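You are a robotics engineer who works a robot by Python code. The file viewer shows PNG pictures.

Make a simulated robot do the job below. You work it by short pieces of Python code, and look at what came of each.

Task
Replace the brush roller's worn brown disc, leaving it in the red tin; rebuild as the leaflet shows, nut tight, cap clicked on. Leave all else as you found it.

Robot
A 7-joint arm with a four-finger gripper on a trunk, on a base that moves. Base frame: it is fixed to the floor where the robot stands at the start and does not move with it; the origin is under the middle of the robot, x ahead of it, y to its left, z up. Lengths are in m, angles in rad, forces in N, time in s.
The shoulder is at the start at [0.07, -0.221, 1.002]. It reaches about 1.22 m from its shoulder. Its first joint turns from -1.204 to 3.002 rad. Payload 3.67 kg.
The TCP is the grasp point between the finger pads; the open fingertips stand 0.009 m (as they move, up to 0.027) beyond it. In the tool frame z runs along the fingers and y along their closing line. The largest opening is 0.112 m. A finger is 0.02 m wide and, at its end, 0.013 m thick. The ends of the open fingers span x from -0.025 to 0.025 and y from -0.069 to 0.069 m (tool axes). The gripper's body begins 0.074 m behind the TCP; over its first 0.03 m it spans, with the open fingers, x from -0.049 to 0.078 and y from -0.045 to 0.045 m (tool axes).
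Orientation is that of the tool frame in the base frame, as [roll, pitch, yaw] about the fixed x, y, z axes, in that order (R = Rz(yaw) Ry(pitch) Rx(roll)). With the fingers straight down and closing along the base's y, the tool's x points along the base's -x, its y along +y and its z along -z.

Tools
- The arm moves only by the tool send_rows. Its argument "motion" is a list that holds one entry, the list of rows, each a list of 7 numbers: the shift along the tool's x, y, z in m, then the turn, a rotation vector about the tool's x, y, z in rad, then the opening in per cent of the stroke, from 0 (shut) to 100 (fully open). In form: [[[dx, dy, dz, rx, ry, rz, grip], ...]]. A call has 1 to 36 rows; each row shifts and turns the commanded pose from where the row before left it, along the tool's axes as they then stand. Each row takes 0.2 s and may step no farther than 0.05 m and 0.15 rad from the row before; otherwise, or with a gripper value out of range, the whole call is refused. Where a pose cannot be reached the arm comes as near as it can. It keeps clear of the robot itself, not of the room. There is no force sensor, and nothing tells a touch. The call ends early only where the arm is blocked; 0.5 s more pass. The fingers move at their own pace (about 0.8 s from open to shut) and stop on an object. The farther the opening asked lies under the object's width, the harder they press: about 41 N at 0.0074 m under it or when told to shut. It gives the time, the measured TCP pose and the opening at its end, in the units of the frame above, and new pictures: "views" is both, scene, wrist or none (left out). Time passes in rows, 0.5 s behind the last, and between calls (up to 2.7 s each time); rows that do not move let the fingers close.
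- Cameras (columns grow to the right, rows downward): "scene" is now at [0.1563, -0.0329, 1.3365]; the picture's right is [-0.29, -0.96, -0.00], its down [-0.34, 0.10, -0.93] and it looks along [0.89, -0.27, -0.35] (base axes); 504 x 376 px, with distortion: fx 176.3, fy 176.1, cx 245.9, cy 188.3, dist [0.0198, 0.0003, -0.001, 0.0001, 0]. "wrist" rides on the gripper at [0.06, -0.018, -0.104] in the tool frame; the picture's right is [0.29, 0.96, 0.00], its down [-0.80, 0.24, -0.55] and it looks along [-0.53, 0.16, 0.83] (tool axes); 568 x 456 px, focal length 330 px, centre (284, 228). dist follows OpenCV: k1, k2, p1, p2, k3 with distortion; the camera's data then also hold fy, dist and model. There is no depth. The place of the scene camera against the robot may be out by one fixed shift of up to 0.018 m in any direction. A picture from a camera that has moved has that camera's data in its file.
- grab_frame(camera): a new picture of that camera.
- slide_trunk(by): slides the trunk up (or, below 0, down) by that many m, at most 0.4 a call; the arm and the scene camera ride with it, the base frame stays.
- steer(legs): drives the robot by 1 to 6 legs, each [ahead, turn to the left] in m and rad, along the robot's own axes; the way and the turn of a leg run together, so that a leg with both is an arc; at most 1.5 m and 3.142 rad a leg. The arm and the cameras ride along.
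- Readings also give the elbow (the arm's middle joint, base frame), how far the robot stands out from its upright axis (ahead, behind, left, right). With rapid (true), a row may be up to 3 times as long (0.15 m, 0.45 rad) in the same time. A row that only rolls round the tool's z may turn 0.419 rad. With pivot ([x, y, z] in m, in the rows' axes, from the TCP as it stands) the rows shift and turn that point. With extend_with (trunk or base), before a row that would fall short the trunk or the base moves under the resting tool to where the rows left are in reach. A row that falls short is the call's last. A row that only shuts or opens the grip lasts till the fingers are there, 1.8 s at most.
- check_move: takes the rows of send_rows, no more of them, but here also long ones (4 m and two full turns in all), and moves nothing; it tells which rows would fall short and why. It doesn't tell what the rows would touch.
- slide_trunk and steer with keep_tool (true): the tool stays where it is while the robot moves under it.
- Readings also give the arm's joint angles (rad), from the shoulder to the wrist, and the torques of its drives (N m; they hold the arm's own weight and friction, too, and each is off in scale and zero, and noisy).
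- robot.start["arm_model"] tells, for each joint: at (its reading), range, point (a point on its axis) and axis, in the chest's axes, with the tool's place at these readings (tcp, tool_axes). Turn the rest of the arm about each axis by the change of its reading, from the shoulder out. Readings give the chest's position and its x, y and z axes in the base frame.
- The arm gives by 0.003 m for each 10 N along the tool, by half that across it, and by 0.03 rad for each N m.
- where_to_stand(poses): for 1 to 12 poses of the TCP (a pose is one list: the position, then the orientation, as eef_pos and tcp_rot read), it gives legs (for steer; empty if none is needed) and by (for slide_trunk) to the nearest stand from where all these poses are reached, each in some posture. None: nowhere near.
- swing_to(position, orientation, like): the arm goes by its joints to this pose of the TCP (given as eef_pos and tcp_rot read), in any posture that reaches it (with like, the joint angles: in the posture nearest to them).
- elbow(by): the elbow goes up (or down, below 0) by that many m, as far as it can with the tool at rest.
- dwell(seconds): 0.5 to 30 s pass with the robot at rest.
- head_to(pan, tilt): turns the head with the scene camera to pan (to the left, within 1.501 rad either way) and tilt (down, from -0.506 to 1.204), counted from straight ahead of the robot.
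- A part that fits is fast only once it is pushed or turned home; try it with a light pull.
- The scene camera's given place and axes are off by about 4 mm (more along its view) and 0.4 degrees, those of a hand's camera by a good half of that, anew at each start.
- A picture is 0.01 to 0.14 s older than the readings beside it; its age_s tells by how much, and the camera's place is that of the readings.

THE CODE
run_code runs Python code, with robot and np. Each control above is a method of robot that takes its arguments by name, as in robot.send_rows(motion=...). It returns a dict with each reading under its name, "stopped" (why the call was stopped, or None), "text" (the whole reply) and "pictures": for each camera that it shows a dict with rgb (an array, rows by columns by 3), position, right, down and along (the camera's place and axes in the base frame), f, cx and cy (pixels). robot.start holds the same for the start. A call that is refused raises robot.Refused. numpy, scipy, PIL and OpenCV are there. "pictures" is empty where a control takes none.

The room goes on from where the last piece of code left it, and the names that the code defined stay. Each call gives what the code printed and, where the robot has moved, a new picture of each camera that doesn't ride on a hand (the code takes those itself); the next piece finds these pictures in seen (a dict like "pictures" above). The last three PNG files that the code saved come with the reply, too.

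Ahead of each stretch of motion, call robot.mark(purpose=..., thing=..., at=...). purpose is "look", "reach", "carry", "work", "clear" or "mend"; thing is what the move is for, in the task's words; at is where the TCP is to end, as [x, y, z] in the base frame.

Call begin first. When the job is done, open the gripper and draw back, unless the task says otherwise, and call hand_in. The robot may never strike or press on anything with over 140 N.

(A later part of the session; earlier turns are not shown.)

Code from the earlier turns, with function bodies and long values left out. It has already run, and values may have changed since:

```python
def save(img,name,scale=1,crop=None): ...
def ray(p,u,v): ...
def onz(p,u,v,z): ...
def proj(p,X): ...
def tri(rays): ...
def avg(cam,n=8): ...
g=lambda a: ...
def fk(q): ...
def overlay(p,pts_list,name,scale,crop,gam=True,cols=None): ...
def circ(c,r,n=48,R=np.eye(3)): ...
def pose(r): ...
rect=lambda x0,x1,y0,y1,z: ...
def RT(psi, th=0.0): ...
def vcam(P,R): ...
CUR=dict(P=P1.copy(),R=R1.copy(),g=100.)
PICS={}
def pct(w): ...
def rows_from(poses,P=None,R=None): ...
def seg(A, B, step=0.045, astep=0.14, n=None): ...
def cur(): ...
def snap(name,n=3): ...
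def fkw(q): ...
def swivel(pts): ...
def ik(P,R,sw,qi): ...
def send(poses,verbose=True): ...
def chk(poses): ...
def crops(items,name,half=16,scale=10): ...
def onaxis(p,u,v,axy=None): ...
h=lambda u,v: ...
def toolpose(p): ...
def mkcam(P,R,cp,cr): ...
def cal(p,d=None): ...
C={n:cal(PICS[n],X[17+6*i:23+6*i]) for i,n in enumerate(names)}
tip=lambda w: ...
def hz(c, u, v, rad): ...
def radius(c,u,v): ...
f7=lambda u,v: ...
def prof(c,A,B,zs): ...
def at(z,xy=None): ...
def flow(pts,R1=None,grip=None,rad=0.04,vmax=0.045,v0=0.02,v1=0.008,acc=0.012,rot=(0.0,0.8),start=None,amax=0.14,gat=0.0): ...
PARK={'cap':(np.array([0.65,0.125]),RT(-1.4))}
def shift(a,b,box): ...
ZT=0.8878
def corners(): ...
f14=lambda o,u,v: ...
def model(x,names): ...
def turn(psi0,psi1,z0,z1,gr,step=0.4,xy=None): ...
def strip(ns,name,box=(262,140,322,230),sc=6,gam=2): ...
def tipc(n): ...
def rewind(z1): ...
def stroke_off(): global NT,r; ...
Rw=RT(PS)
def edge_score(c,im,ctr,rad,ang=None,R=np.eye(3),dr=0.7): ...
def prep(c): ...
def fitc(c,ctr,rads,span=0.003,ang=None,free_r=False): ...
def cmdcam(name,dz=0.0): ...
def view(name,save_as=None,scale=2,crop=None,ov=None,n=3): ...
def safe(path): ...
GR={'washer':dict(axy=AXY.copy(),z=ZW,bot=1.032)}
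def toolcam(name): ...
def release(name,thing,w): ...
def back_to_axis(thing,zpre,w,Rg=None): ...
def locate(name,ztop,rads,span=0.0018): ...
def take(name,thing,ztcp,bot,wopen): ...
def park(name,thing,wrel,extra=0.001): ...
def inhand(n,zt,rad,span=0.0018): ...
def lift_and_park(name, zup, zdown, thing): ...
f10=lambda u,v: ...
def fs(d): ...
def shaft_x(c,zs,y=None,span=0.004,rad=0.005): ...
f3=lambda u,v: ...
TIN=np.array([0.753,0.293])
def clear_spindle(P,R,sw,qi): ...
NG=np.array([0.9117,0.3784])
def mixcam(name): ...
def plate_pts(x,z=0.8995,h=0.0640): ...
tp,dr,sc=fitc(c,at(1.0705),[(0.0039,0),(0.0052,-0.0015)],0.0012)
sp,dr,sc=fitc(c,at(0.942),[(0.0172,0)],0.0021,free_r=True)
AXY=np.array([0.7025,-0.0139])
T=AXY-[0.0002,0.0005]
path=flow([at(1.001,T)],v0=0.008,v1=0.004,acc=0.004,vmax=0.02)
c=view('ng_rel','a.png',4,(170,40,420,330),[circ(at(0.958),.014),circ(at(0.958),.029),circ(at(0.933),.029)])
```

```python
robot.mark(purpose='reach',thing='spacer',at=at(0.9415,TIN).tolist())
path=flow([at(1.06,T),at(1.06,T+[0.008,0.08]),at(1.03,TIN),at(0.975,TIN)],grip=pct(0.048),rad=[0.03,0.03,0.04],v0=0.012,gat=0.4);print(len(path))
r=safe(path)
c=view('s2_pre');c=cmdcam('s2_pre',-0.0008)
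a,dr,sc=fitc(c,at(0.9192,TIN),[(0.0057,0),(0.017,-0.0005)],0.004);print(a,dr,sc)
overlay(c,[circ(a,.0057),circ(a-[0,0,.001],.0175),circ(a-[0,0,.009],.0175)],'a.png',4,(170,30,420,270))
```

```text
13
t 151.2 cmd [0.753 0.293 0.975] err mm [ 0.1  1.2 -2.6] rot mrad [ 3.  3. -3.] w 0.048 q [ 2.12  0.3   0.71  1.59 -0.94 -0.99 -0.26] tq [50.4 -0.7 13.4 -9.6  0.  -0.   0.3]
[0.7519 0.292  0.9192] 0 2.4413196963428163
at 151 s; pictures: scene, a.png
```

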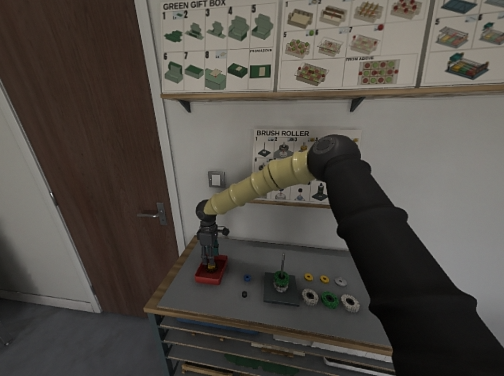

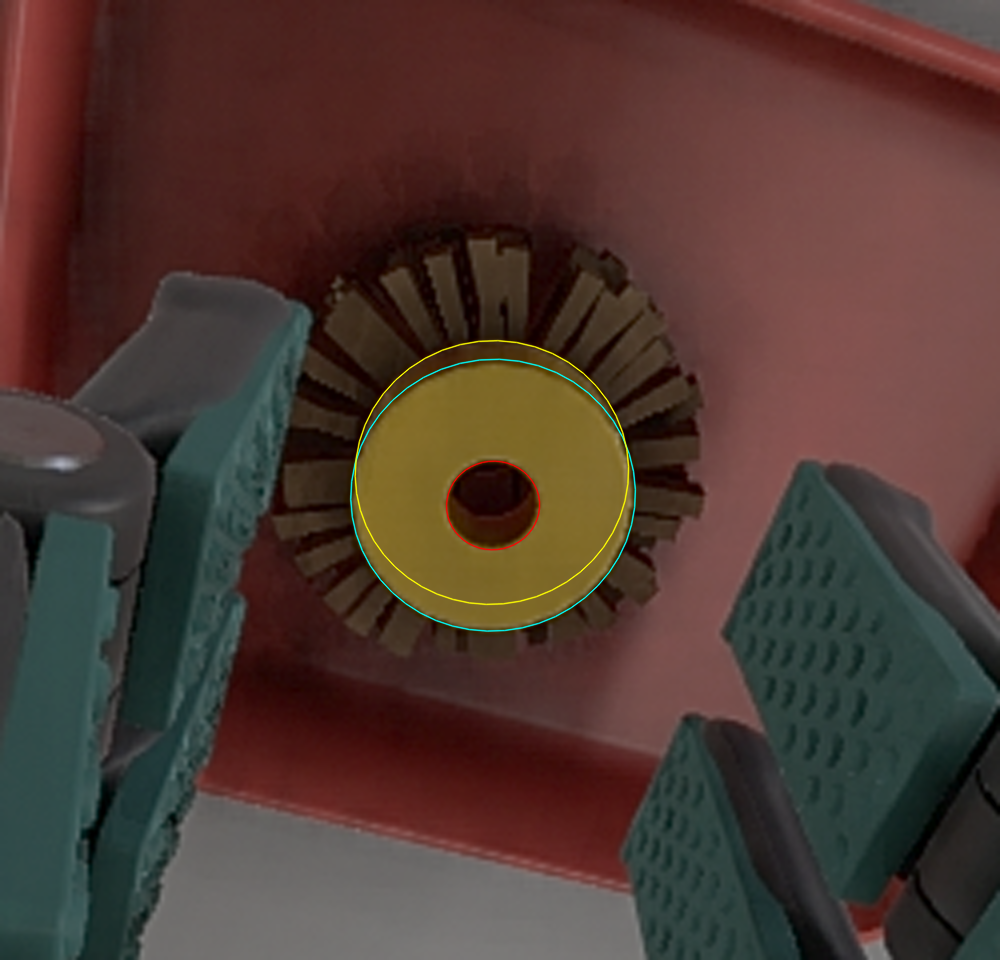

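```python
def pick(name,thing,xy,z,wopen,wr):
    robot.mark(purpose='reach',thing=thing,at=at(z,xy).tolist())
    path=flow([at(z+0.015,xy),at(z,xy)],grip=pct(wopen),v0=0.015,v1=0.004,rad=0.008,acc=0.006)
    r=safe(path+[(at(z,xy),CUR['R'],pct(wr[1]+0.005)),(at(z,xy),CUR['R'],0)])
    view(name+'_pick');assert wr[0]<r['grip_width']<wr[1];return r
S2XY=np.array([0.7519,0.2917])
r=pick('s2','spacer',S2XY,0.9425,0.048,(0.028,0.036))
tc,a,dr=inhand('s2_pick',-0.0215,0.0057)
overlay(tc,[circ(a,.0057),circ(a-[0,0,.001],.0175),circ(a-[0,0,.009],.0175)],'b.png',6,(225,115,360,245))
robot.mark(purpose='carry',thing='spacer',at=at(1.001).tolist())
path=flow([at(1.03,S2XY),at(1.122,AXY+[0.012,0.12]),at(1.116,AXY+[0,0.032])],rad=[0.06,0.05],v0=0.008,v1=0.012);print(len(path))
r=safe(path)
view('s2_way');c=cmdcam('s2_way',-0.0013)
tp,dr,sc=fitc(c,at(1.0705),[(0.0039,0),(0.0052,-0.0015)],0.0015);print(tp,sc)
overlay(c,[circ(tp,.0039),circ(tp-[0,0,.0015],.0052),circ(at(0.958),.014),circ(at(0.958),.029)],'a.png',5,(205,0,385,230))
inhand('s2_way',-0.0215,0.0057);
```

```text
t 153.1 cmd [0.7519 0.2917 0.9425] err mm [ 0.1  0.4 -1.6] rot mrad [ 3.  5. -3.] w 0.0301 q [ 2.09  0.29  0.69  1.59 -0.96 -0.94 -0.26] tq [49.  -1.  11.6 -9.3  0.1  0.1  0.2]
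s2_pick in hand [ 0.0003 -0.0002 -0.0215] dr -0.00019 1.1
12
t 156.0 cmd [0.7025 0.0181 1.116 ] err mm [ 0.  -1.2 -1.1] rot mrad [ 1.  1. -3.] w 0.0301 q [ 2.59  0.78  0.53  2.03 -1.03 -1.16 -0.35] tq [ 31.7 -17.2  13.6  -9.5   0.1   0.1   0.3]
[ 0.7015 -0.0129  1.0705] 1.2961280060826197
s2_way in hand [ 0.0003 -0.0003 -0.0215] dr -8e-05 0.87
at 156 s; pictures: scene, b.png, a.png
```

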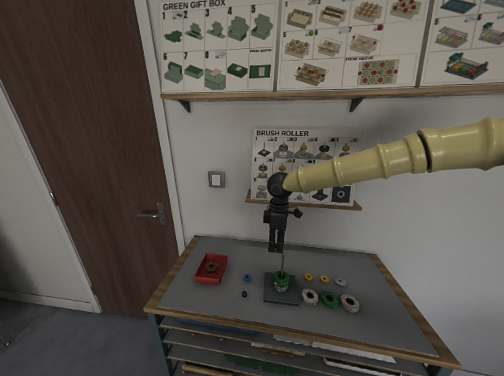

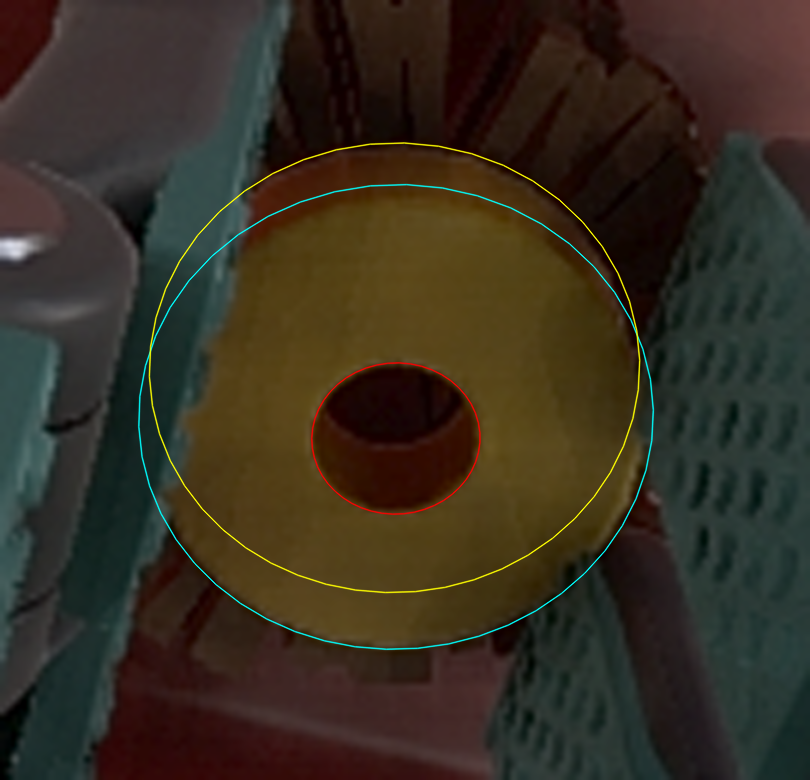

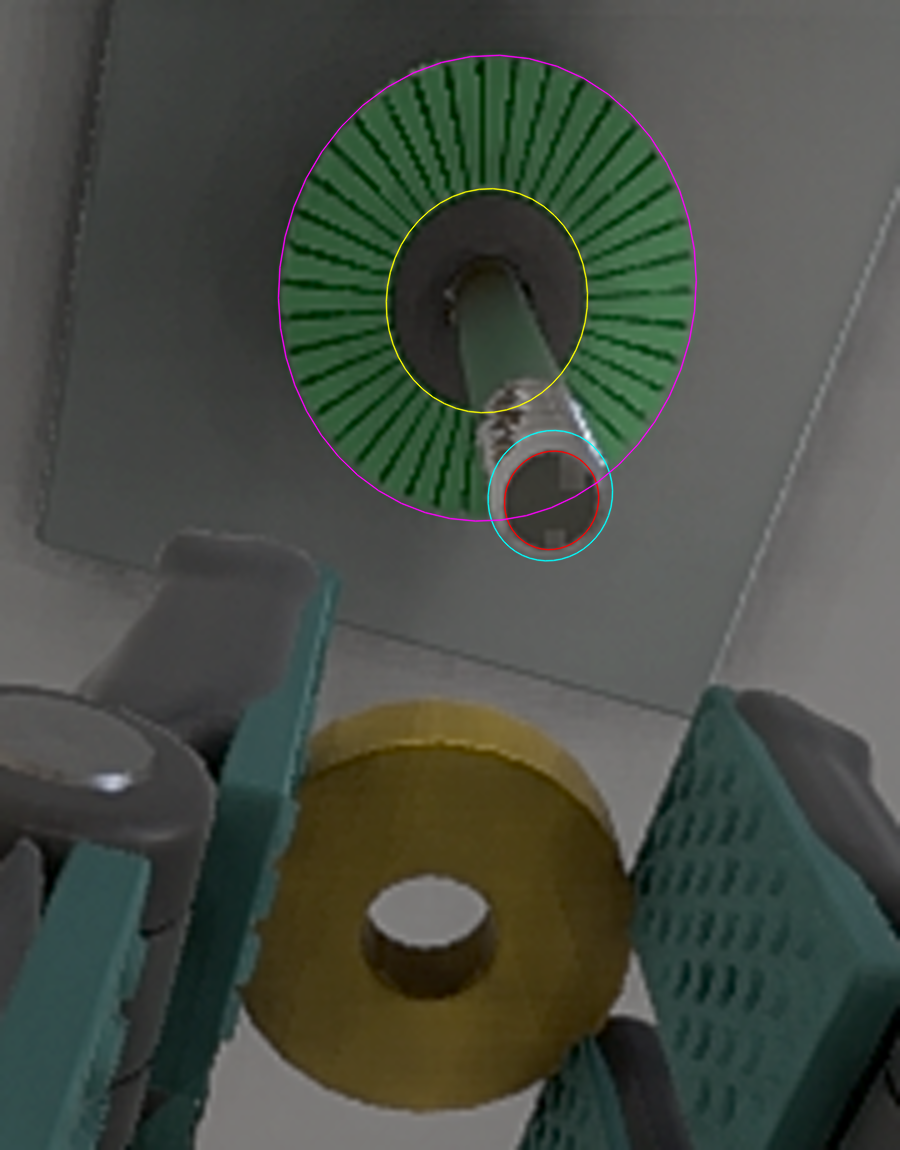

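```python
def start_on(name,T,off,zt,rad):
    # off: the part's underside below the TCP
    zc=1.0705+off+0.0013
    path=flow([at(max(CUR['P'][2]-0.002,zc+0.008),T),at(zc+0.003,T)],rad=0.008,v0=0.012,v1=0.004,acc=0.006)+[(at(zc+d,T),CUR['R'],0) for d in (0.0005,-0.002,-0.0045,-0.007)]
    r=safe(path);view(name+'_in');inhand(name+'_in',zt,rad)
    e=r['eef_pos'][2]-CUR['P'][2];print('z error',round(e*1e3,1));return e<0.002
def slide_down(name,thing,T,z,wrel,zt,rad):
    r=safe(flow([at(z,T)],v0=0.008,v1=0.003,acc=0.004,vmax=0.02));view(name+'_low');inhand(name+'_low',zt,rad)
    robot.mark(purpose='clear',thing=thing,at=at(1.11,T).tolist())
    r=send([(at(z,T),CUR['R'],pct(wrel))]);return view(name+'_set')
T=np.array([0.7016,-0.0132])
ok=start_on('s2',T,0.031,-0.0215,0.0057)
overlay(C['s2_in'],[circ(at(1.0705),.0039)],'b.png',5,(205,60,385,250))
if ok:
    c=slide_down('s2','spacer',T,1.001,0.047,-0.0215,0.0057)
    overlay(cmdcam('s2_set',-0.001),[circ(at(0.966),.0175),circ(at(0.958),.029)],'a.png',4,(170,40,420,330))
```

```text
t 158.0 cmd [ 0.7016 -0.0132  1.0958] err mm [-0.3  0.8 -0.4] rot mrad [ 1.  1. -3.] w 0.0301 q [ 2.61  0.84  0.48  2.07 -1.08 -1.15 -0.36] tq [ 29.4 -20.6  14.6  -9.    0.    0.6   0.2]
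s2_in in hand [ 0.0003 -0.0003 -0.0215] dr -0.00015 0.86
z error -0.4
t 160.3 cmd [ 0.7016 -0.0132  1.001 ] err mm [-2.7  0.2 -0.7] rot mrad [-3.  2. -1.] w 0.0301 q [ 2.48  0.82  0.44  2.09 -1.2  -1.   -0.3 ] tq [ 32.6 -17.5  14.7  -7.5   0.2   0.5   0.4]
s2_low in hand [ 0.0004 -0.0001 -0.0215] dr -0.00017 0.41
t 160.8 cmd [ 0.7016 -0.0132  1.001 ] err mm [-1.5  0.2 -1.1] rot mrad [-3.  2. -1.] w 0.0466 q [ 2.48  0.82  0.44  2.1  -1.2  -1.   -0.3 ] tq [ 33.  -17.1  13.   -7.4  -0.    0.1   0.2]
at 161 s; pictures: scene, b.png, a.png
```

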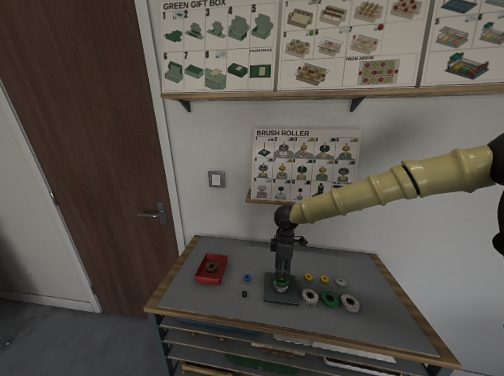

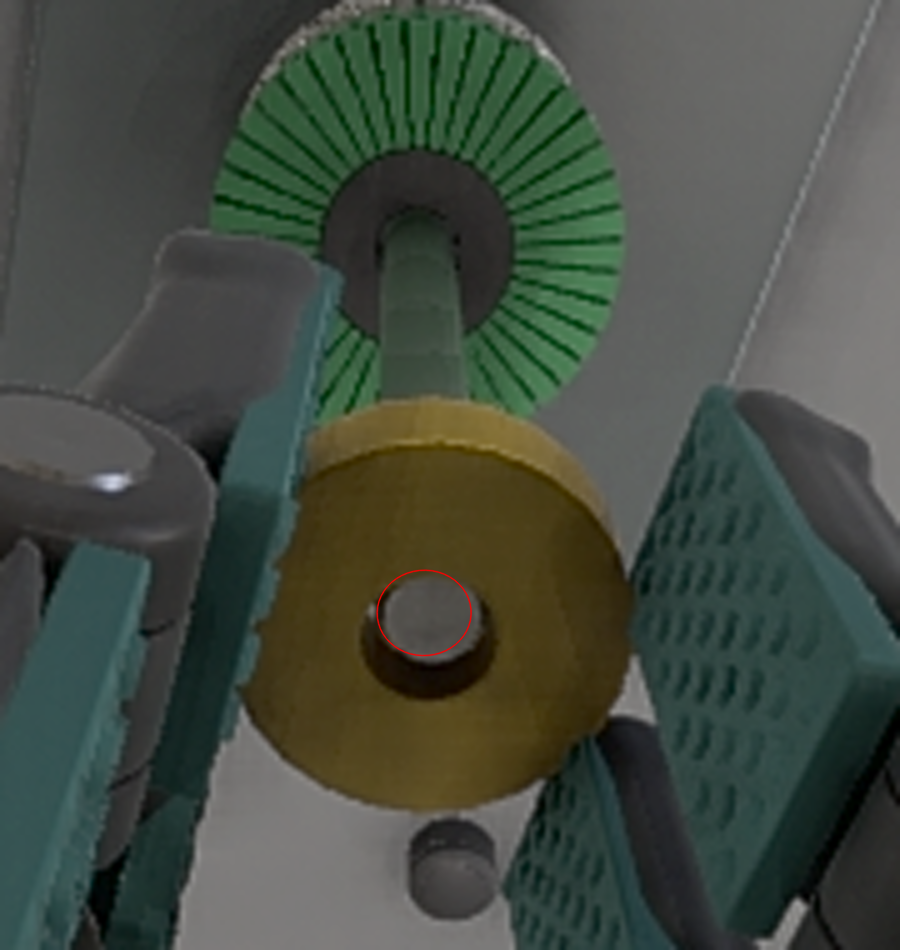

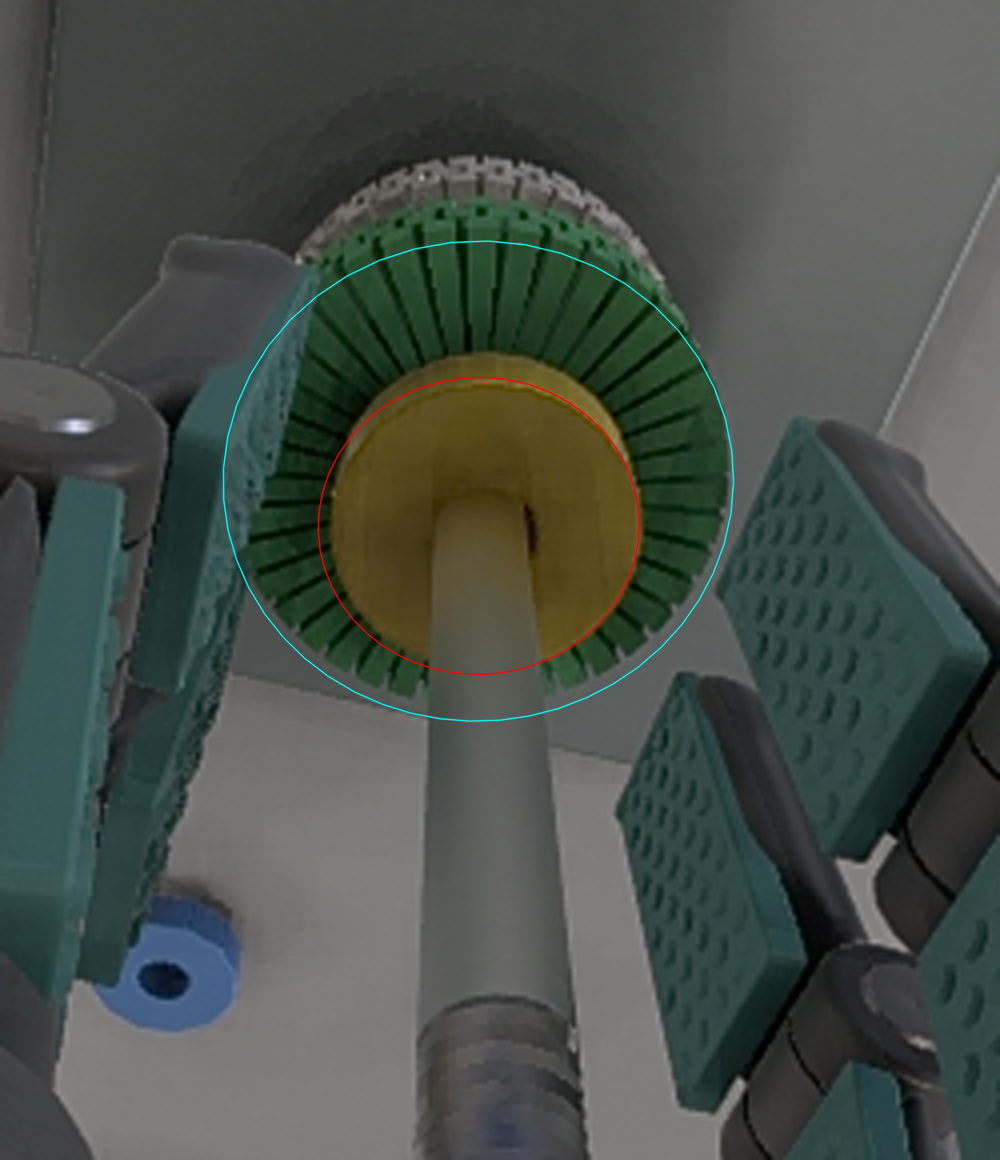

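```python
def axis_from(name,ztop,rad,span=0.0024,ang=None):
    c=mixcam(name);c['position']=c['position']-[0,0,0.0005]
    a,dr,sc=fitc(c,at(ztop),[(rad,0)],span,ang=ang)
    e=PICS[name]['meas'][0]-PICS[name]['cmd'][0]
    print(name,'part centre (cmd frame)',a[:2],'score',round(sc,2),'reading err',(e*1e3).round(1));return a,c
a,cc=axis_from('s2_set',0.958,0.029);a,cc=axis_from('s2_set',0.9665,0.0172);print(shaft_x(cc,np.linspace(0.985,1.03,30)))
a,cc=axis_from('ng_rel',0.958,0.029);print(shaft_x(cc,np.linspace(0.985,1.03,30)))
def go_fetch(name,thing,w,zpre=0.962):
    xy,Rp=PARK[name];P=CUR['P'].copy()
    robot.mark(purpose='reach',thing=thing,at=at(GR[name]['zdown'],xy).tolist())
    zt=max(P[2]+0.05,1.07);d=(xy-P[:2]);d/=np.linalg.norm(d)
    mid=P[:2]+[0,-0.07]
    pts=[at(zt,P[:2]),at(zt,mid)]+([at(zt-0.02,xy)] if np.linalg.norm(xy-mid)>0.03 else [])+[at(zpre,xy)]
    r=safe(flow(pts,Rp,grip=pct(w),rad=0.04,v0=0.012));view(name+'_fetch');return cmdcam(name+'_fetch',-0.001)
c=go_fetch('g2','grey disc',0.070)
a,dr,sc=fitc(c,at(ZT+0.0162,PARK['g2'][0]),[(0.014,0)],0.003,free_r=True);print(a,dr,sc)
overlay(c,[circ(a,.014+dr),circ(a,.029)],'a.png',3,(120,0,460,300))
```

```text
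s2_set part centre (cmd frame) [ 0.704  -0.0157] score 0.48 reading err [-1.5  0.2 -1.1]
s2_set part centre (cmd frame) [ 0.7016 -0.014 ] score 0.68 reading err [-1.5  0.2 -1.1]
(np.float64(1.5510715434198032), np.float64(0.7021000000000001))
ng_rel part centre (cmd frame) [ 0.7024 -0.0154] score 0.4 reading err [-1.7 -0.5 -1.1]
(np.float64(1.3678626866148667), np.float64(0.7021000000000001))
t 163.1 cmd [ 0.68  -0.125  0.962] err mm [-1.1 -1.2 -0.9] rot mrad [-3.  2. -1.] w 0.0695 q [ 2.63  1.06  0.23  2.19 -1.37 -1.06 -0.36] tq [ 25.7 -25.1  13.3  -3.6  -0.1  -0.    0.3]
[ 0.6793 -0.1227  0.904 ] -9.356126030861056e-05 1.2937769680785602
at 163 s; pictures: scene, a.png
```

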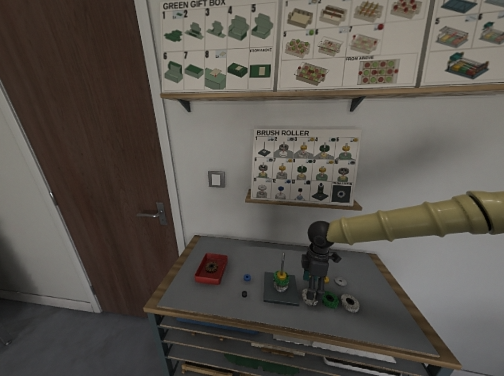

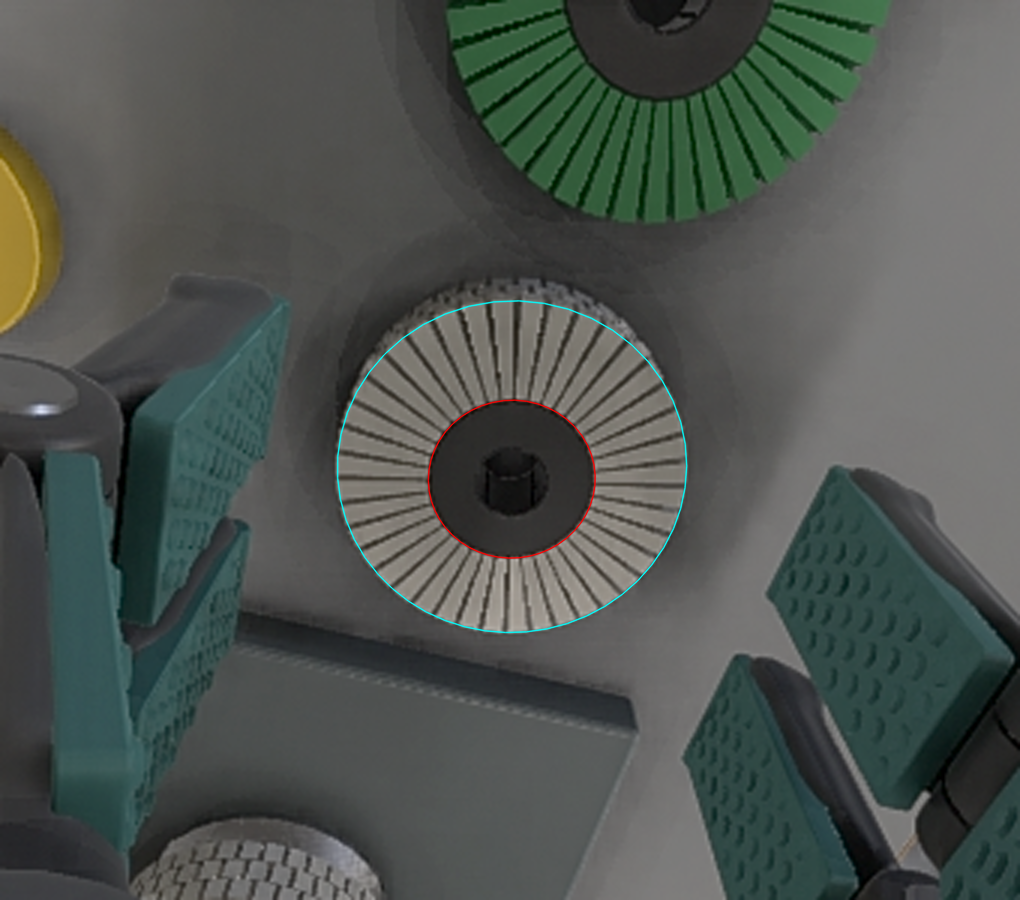

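```python
AXY=np.array([0.7021,-0.0137])
xy=np.array([0.6793,-0.1231])
r=pick('g2','grey disc',xy,0.9226,0.070,(0.052,0.059))
tc,a,dr=inhand('g2_pick',-0.0176,0.014)
def to_hover(name,thing,T,off,zend):
    robot.mark(purpose='carry',thing=thing,at=at(zend,T).tolist())
    zc=1.0705+off+0.0011;P=CUR['P'].copy()
    path=flow([at(zc+0.02,P[:2]),at(zc+0.02,T),at(zc+0.004,T)],rad=[0.05,0.014],v0=0.007,v1=0.004)
    r=safe(path);view(name+'_hov');return r
T=AXY-a[:2]*[0.5,0.8];print('T',T)
r=to_hover('g2','grey disc',T,0.0338,1.001)
tc,a,dr=inhand('g2_hov',-0.0176,0.014)
cc=mixcam('g2_hov');cc['position']=cc['position']-[0,0,0.0005]
overlay(cc,[circ(at(1.0705),.0039),circ(at(0.9665),.0172),circ(at(0.958),.029),plate_pts([*AXY,0.033])],'a.png',5,(185,0,405,240))
```

```text
t 165.4 cmd [ 0.6793 -0.1231  0.9226] err mm [-1.1  0.  -0.8] rot mrad [-2.  3. -1.] w 0.0557 q [ 2.54  1.05  0.24  2.19 -1.43 -0.99 -0.33] tq [ 25.8 -24.2  13.2  -3.4   0.2   0.3   0.2]
g2_pick in hand [ 0.0001 -0.0006 -0.0176] dr -9e-05 1.37
T [ 0.7021 -0.0132]
t 168.0 cmd [ 0.7021 -0.0132  1.1094] err mm [-1.2  0.1 -2.7] rot mrad [ 1.  6. -1.] w 0.0557 q [ 2.63  0.83  0.48  2.06 -1.05 -1.16 -0.38] tq [ 30.5 -19.3  13.6  -9.2   0.1   0.2   0.2]
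g2_hov in hand [ 0.0001 -0.0006 -0.0176] dr -9e-05 1.36
at 168 s; pictures: scene, a.png
```

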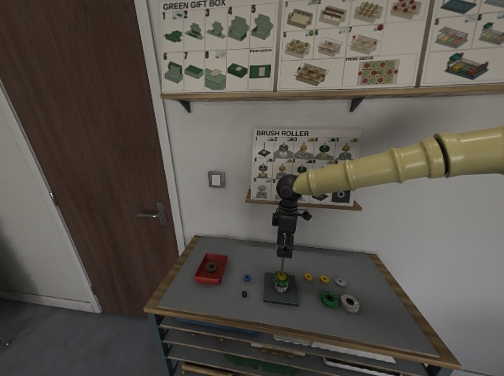

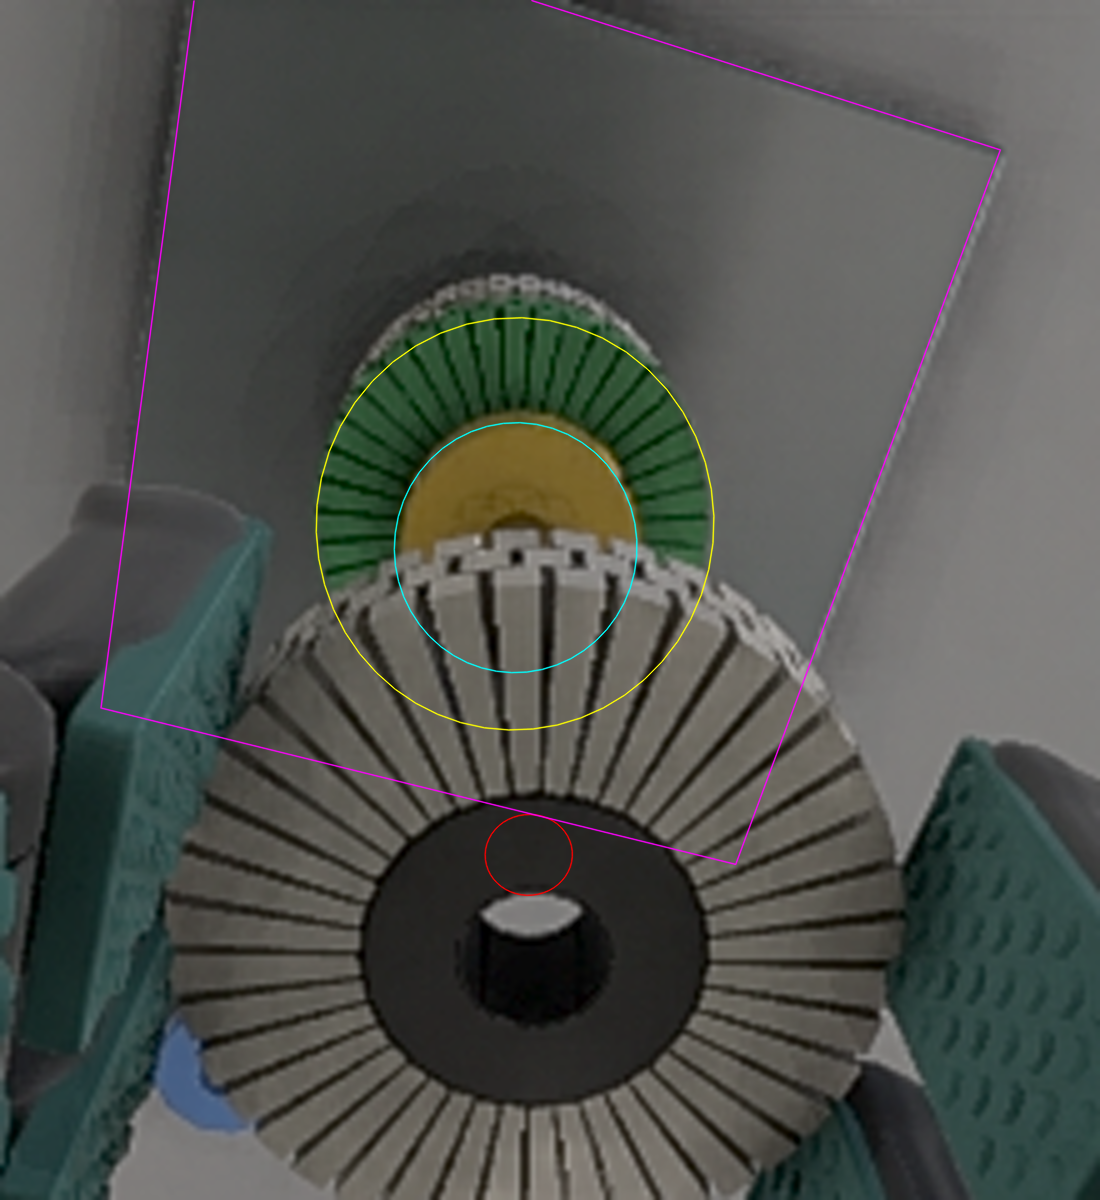

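```python
def push_on(name,T,off,zt,rad):
    zc=1.0705+off+0.0011
    r=safe([(at(zc+d,T),CUR['R'],0) for d in (0.001,-0.0015,-0.004,-0.007)]);view(name+'_in');inhand(name+'_in',zt,rad)
    e=r['eef_pos'][2]-CUR['P'][2];print('z error',round(e*1e3,1));return e<0.002
ok=push_on('g2',T,0.0338,-0.0176,0.014)
overlay(C['g2_in'],[circ(at(1.0705),.0039)],'b.png',4,(205,40,385,260))
if ok:
    c=slide_down('g2','grey disc',T,1.0013,0.068,-0.0176,0.014)
    overlay(cmdcam('g2_set',-0.001),[circ(at(0.9828),.014),circ(at(0.9828),.029)],'a.png',4,(170,40,420,330))
    a,cc=axis_from('g2_set',0.9828,0.0139);print(shaft_x(cc,np.linspace(1.0,1.035,30)))
```

```text
t 169.0 cmd [ 0.7021 -0.0132  1.0984] err mm [-0.8  0.1 -1. ] rot mrad [ 1.  4. -1.] w 0.0557 q [ 2.62  0.83  0.47  2.06 -1.06 -1.14 -0.38] tq [ 31.7 -19.8  14.7  -7.8  -0.    0.1   0.3]
g2_in in hand [ 0.0001 -0.0006 -0.0176] dr -9e-05 1.36
z error -1.0
t 171.2 cmd [ 0.7021 -0.0132  1.0013] err mm [ 0.4 -1.  -0.3] rot mrad [ 1.  1. -0.] w 0.0557 q [ 2.49  0.81  0.42  2.09 -1.19 -0.99 -0.31] tq [ 32.9 -17.   13.3  -7.    0.2   0.    0.3]
g2_low in hand [ 0.0001 -0.0004 -0.0176] dr 5e-05 1.15
t 172.0 cmd [ 0.7021 -0.0132  1.0013] err mm [-0.1 -1.1 -0.7] rot mrad [ 1.  1. -0.] w 0.0679 q [ 2.49  0.81  0.42  2.1  -1.19 -0.99 -0.31] tq [ 32.9 -18.   13.   -6.   -0.1   0.2   0.4]
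g2_set part centre (cmd frame) [ 0.7019 -0.014 ] score 1.1 reading err [-0.1 -1.1 -0.7]
(np.float64(1.3791759382640496), np.float64(0.7015999999999999))
at 172 s; pictures: scene, b.png, a.png
```

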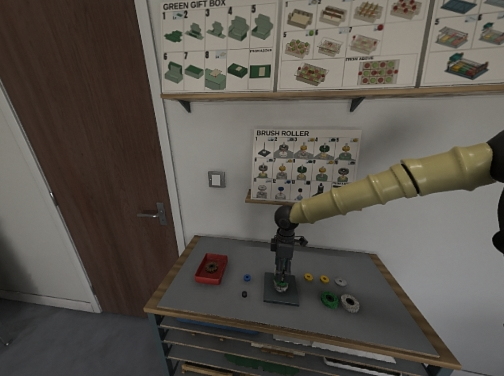

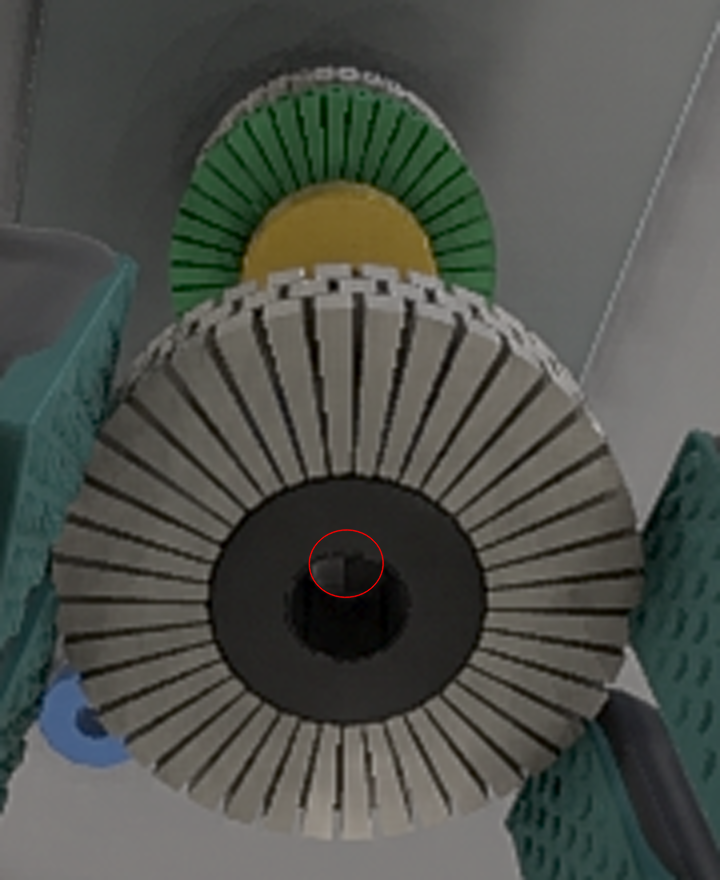

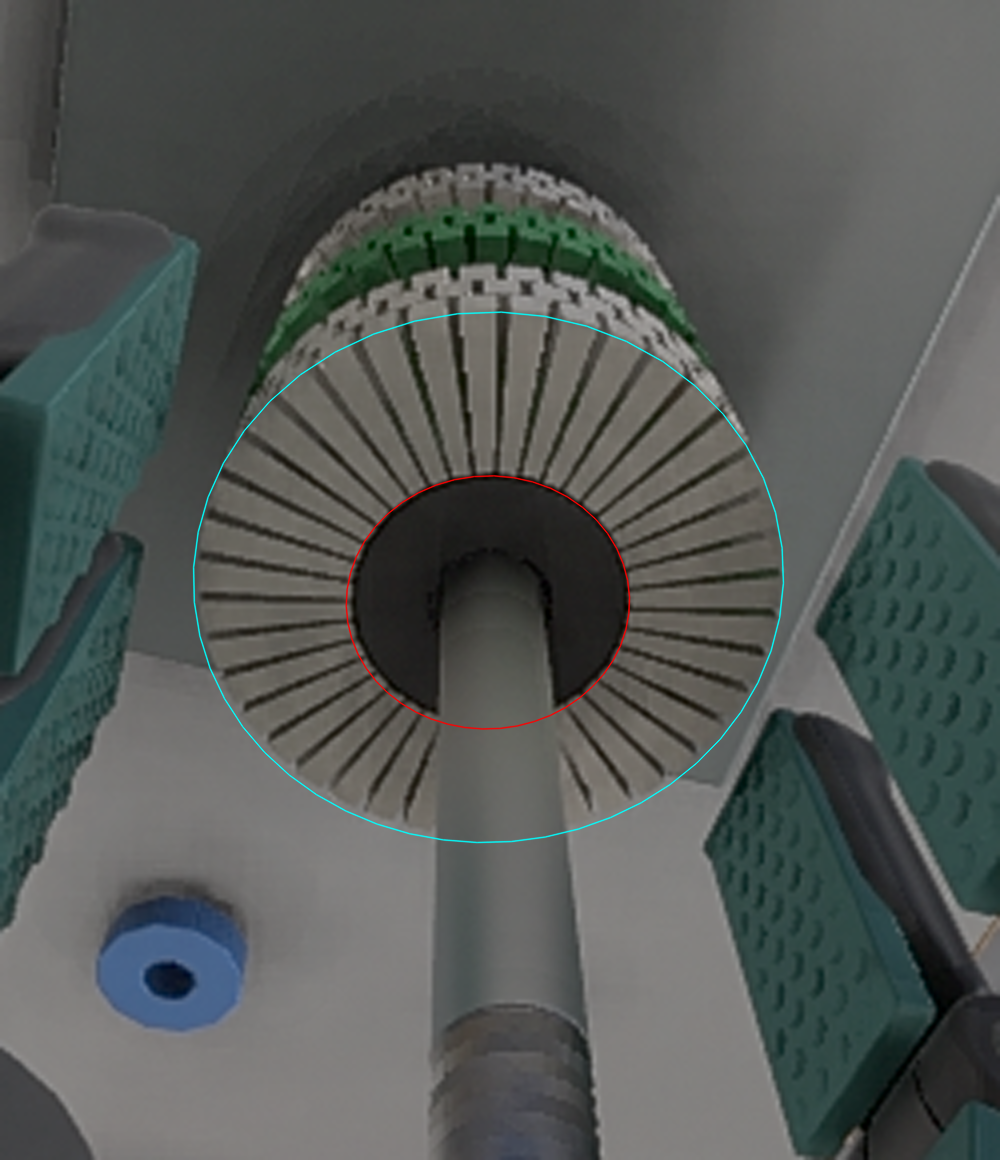

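```python
AXY=np.array([0.7020,-0.0138])
def fetch_spacer(name):
    c=go_fetch(name,'spacer',0.048)
    a,dr,sc=fitc(c,at(ZT+0.0092,PARK[name][0]),[(0.0057,0),(0.017,-0.0005)],0.003);print(a,sc)
    overlay(c,[circ(a,.0057),circ(a-[0,0,.001],.0175)],'b.png',3,(150,20,430,260))
    assert sc>1.2
    r=pick(name,'spacer',a[:2],0.9192,0.048,(0.028,0.036))
    return inhand(name+'_pick',-0.0212,0.0057)
tc,a,dr=fetch_spacer('s3')
T=AXY-a[:2]*[0.5,0.5];print('T',T)
r=to_hover('s3','spacer',T,0.0304,1.0142)
tc,a,dr=inhand('s3_hov',-0.0212,0.0057)
def hovpic(name,ov):
    cc=mixcam(name);cc['position']=cc['position']-[0,0,0.0005]
    overlay(cc,[circ(at(1.0705),.0039)]+ov+[plate_pts([*AXY,0.033])],'a.png',5,(185,0,405,240));return cc
cc=hovpic('s3_hov',[circ(at(0.9828),.0139),circ(at(0.9828),.029)]);print(shaft_x(cc,np.linspace(0.99,1.01,20)))
```

```text
t 174.4 cmd [ 0.775 -0.135  0.962] err mm [-0.6 -1.  -2.2] rot mrad [ 1.  2. -0.] w 0.0479 q [ 2.52  1.01  0.29  1.97 -1.26 -1.05 -0.55] tq [ 30.7 -24.7  14.5  -5.6  -0.1   0.1   0.3]
[ 0.7745 -0.134   0.897 ] 1.8213671902065958
t 176.4 cmd [ 0.7745 -0.134   0.9192] err mm [-0.8  0.2 -0.7] rot mrad [ 0.  4. -0.] w 0.0299 q [ 2.44  1.    0.3   1.96 -1.3  -0.98 -0.53] tq [ 31.2 -22.4  14.8  -5.5   0.1  -0.    0.2]
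s3_pick in hand [-0.0001  0.0001 -0.0212] dr -4e-05 0.95
T [ 0.7021 -0.0138]
t 179.2 cmd [ 0.7021 -0.0138  1.106 ] err mm [-1.6 -0.3 -0.9] rot mrad [ 1.  4. -0.] w 0.0299 q [ 2.64  0.82  0.46  2.06 -1.04 -1.14 -0.39] tq [ 30.5 -20.2  13.6  -8.6   0.    0.2   0.3]
s3_hov in hand [-0.0001  0.     -0.0212] dr 3e-05 0.76
(np.float64(1.6227674112456585), np.float64(0.7022999999999999))
at 179 s; pictures: scene, b.png, a.png
```

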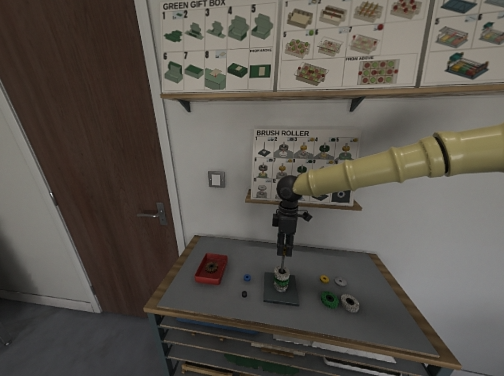

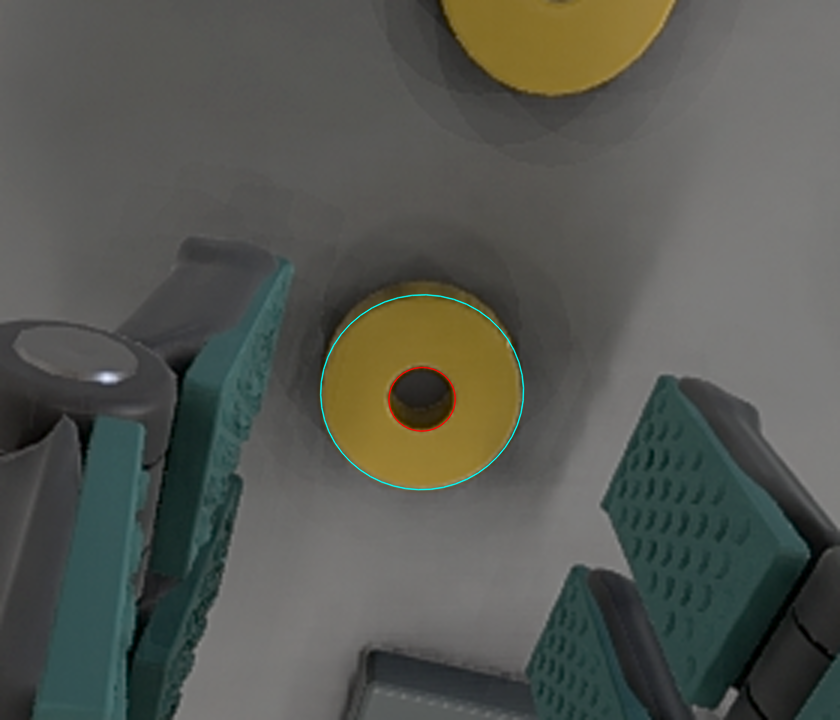

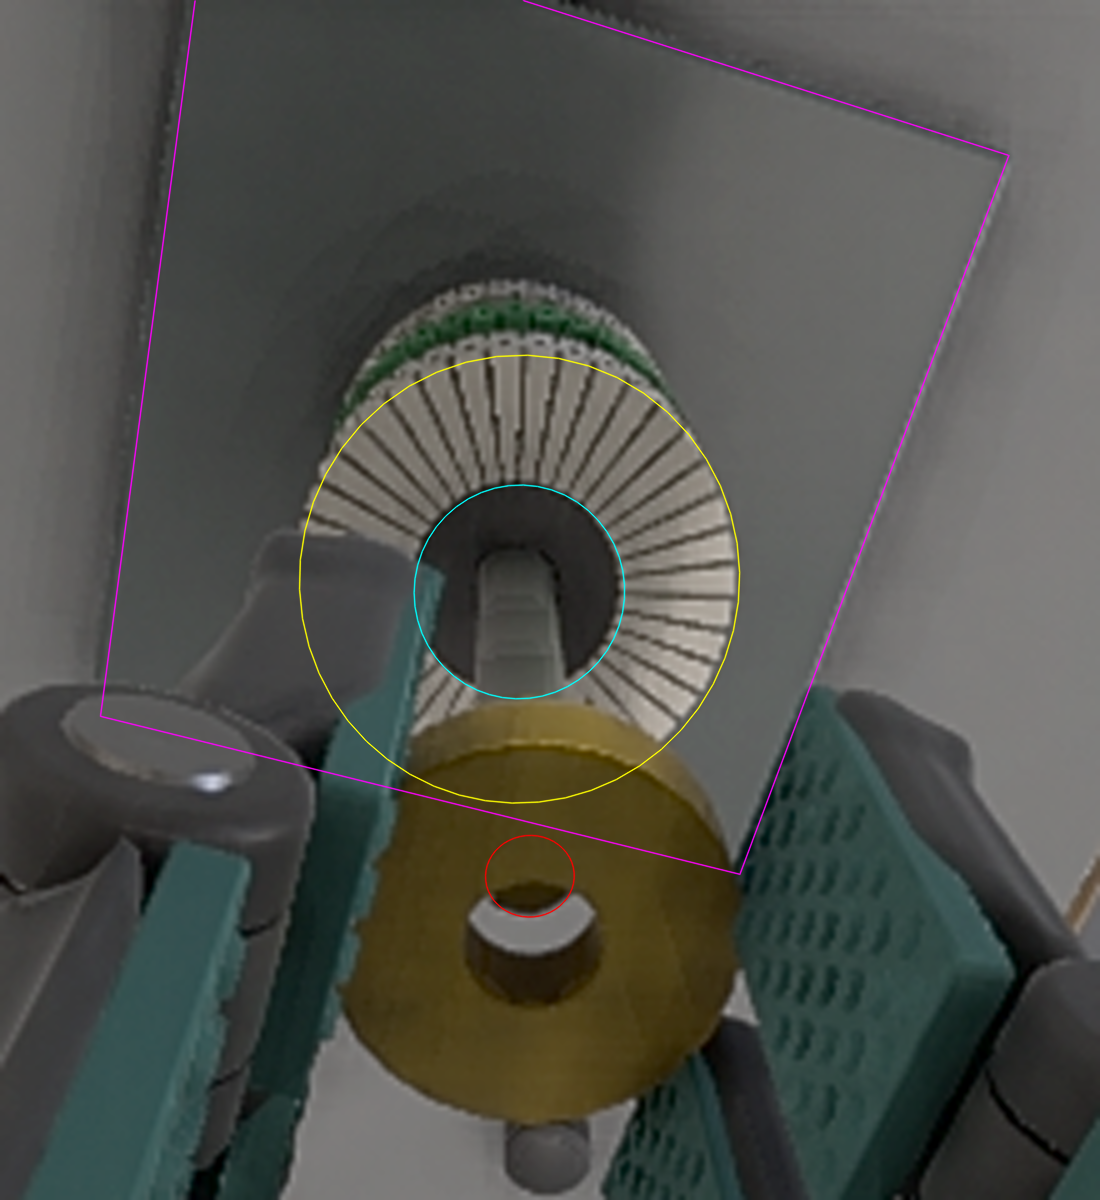

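```python
ok=push_on('s3',T,0.0304,-0.0212,0.0057);assert ok
c=slide_down('s3','spacer',T,1.0143,0.047,-0.0212,0.0057)
overlay(cmdcam('s3_set',-0.001),[circ(at(0.991),.0175),circ(at(0.9828),.029)],'c.png',3,(170,40,420,330))
a,cc=axis_from('s3_set',0.9915,0.0172);print(shaft_x(cc,np.linspace(1.005,1.04,30)))
assert np.linalg.norm(a[:2]-AXY)<0.002
def fetch_disc(name,thing,z):
    c=go_fetch(name,thing,0.070)
    a,dr,sc=fitc(c,at(ZT+0.0162,PARK[name][0]),[(0.014,0)],0.004,free_r=True);print(a,dr,sc)
    overlay(c,[circ(a,.014+dr),circ(a,.029)],'b.png',3,(150,20,430,260))
    assert sc>0.55 and abs(dr)<0.0005
    r=pick(name,thing,a[:2],z,0.070,(0.052,0.059))
    return inhand(name+'_pick',ZT+0.0162-(z-0.001),0.014)
tc,a,dr=fetch_disc('gr','green disc',0.9178)
T=AXY-a[:2]*[0.5,0.7];print('T',T)
r=to_hover('gr','green disc',T,0.029,1.022)
tc,a,dr=inhand('gr_hov',-0.0128,0.014)
cc=hovpic('gr_hov',[circ(at(0.9915),.0172),circ(at(0.9828),.029)])
```

```text
t 180.2 cmd [ 0.7021 -0.0138  1.095 ] err mm [-1.2 -0.8 -0.8] rot mrad [ 1.  4. -0.] w 0.0299 q [ 2.63  0.82  0.45  2.07 -1.05 -1.13 -0.38] tq [ 31.7 -18.8  13.6  -8.8  -0.1   0.1   0.3]
s3_in in hand [-0.0001  0.     -0.0212] dr -3e-05 0.99
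z error -0.8
t 182.3 cmd [ 0.7021 -0.0138  1.0143] err mm [-0.1  0.3 -2.1] rot mrad [ 1.  4. -0.] w 0.0299 q [ 2.52  0.81  0.41  2.09 -1.16 -1.   -0.33] tq [ 32.2 -17.3  12.   -6.7  -0.1  -0.1   0.3]
s3_low in hand [-0.0013  0.0023 -0.0212] dr 9e-05 0.36
t 183.0 cmd [ 0.7021 -0.0138  1.0143] err mm [-0.4  0.  -1.9] rot mrad [ 1.  4. -0.] w 0.0467 q [ 2.52  0.81  0.41  2.09 -1.16 -1.   -0.33] tq [ 33.4 -18.6  12.6  -6.8   0.1   0.1   0.3]
s3_set part centre (cmd frame) [ 0.7017 -0.0129] score 0.52 reading err [-0.4  0.  -1.9]
(np.float64(1.5494152496917342), np.float64(0.7018))
t 186.0 cmd [ 0.68  -0.195  0.962] err mm [-1.8 -1.3 -1.1] rot mrad [ 1. -3. -1.] w 0.0696 q [ 2.71  1.45  0.33  2.2  -1.54 -1.43 -0.45] tq [ 18.8 -31.4  16.6  -1.7  -0.2   0.1   0.3]
[ 0.6801 -0.1938  0.904 ] -2.0380999841615437e-05 0.8027045080675603
t 188.7 cmd [ 0.6801 -0.1938  0.9178] err mm [-1.3 -0.1 -1. ] rot mrad [ 1. -1. -1.] w 0.0556 q [ 2.63  1.42  0.3   2.19 -1.59 -1.31 -0.44] tq [ 19.1 -30.3  16.4  -1.1  -0.    0.    0.4]
gr_pick in hand [ 0.0001 -0.0007 -0.0128] dr -3e-05 0.85
T [ 0.702  -0.0133]
t 191.9 cmd [ 0.702  -0.0133  1.1046] err mm [ 0.3  0.5 -2.6] rot mrad [ 1. -1. -1.] w 0.0556 q [ 2.45  0.99  0.74  2.06 -1.19 -1.34 -0.28] tq [ 31.  -19.2  15.7  -6.5   0.    0.3   0.3]
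gr_hov in hand [ 0.0001 -0.0007 -0.0128] dr -3e-05 0.85
at 192 s; pictures: scene, c.png, b.png, a.png
```

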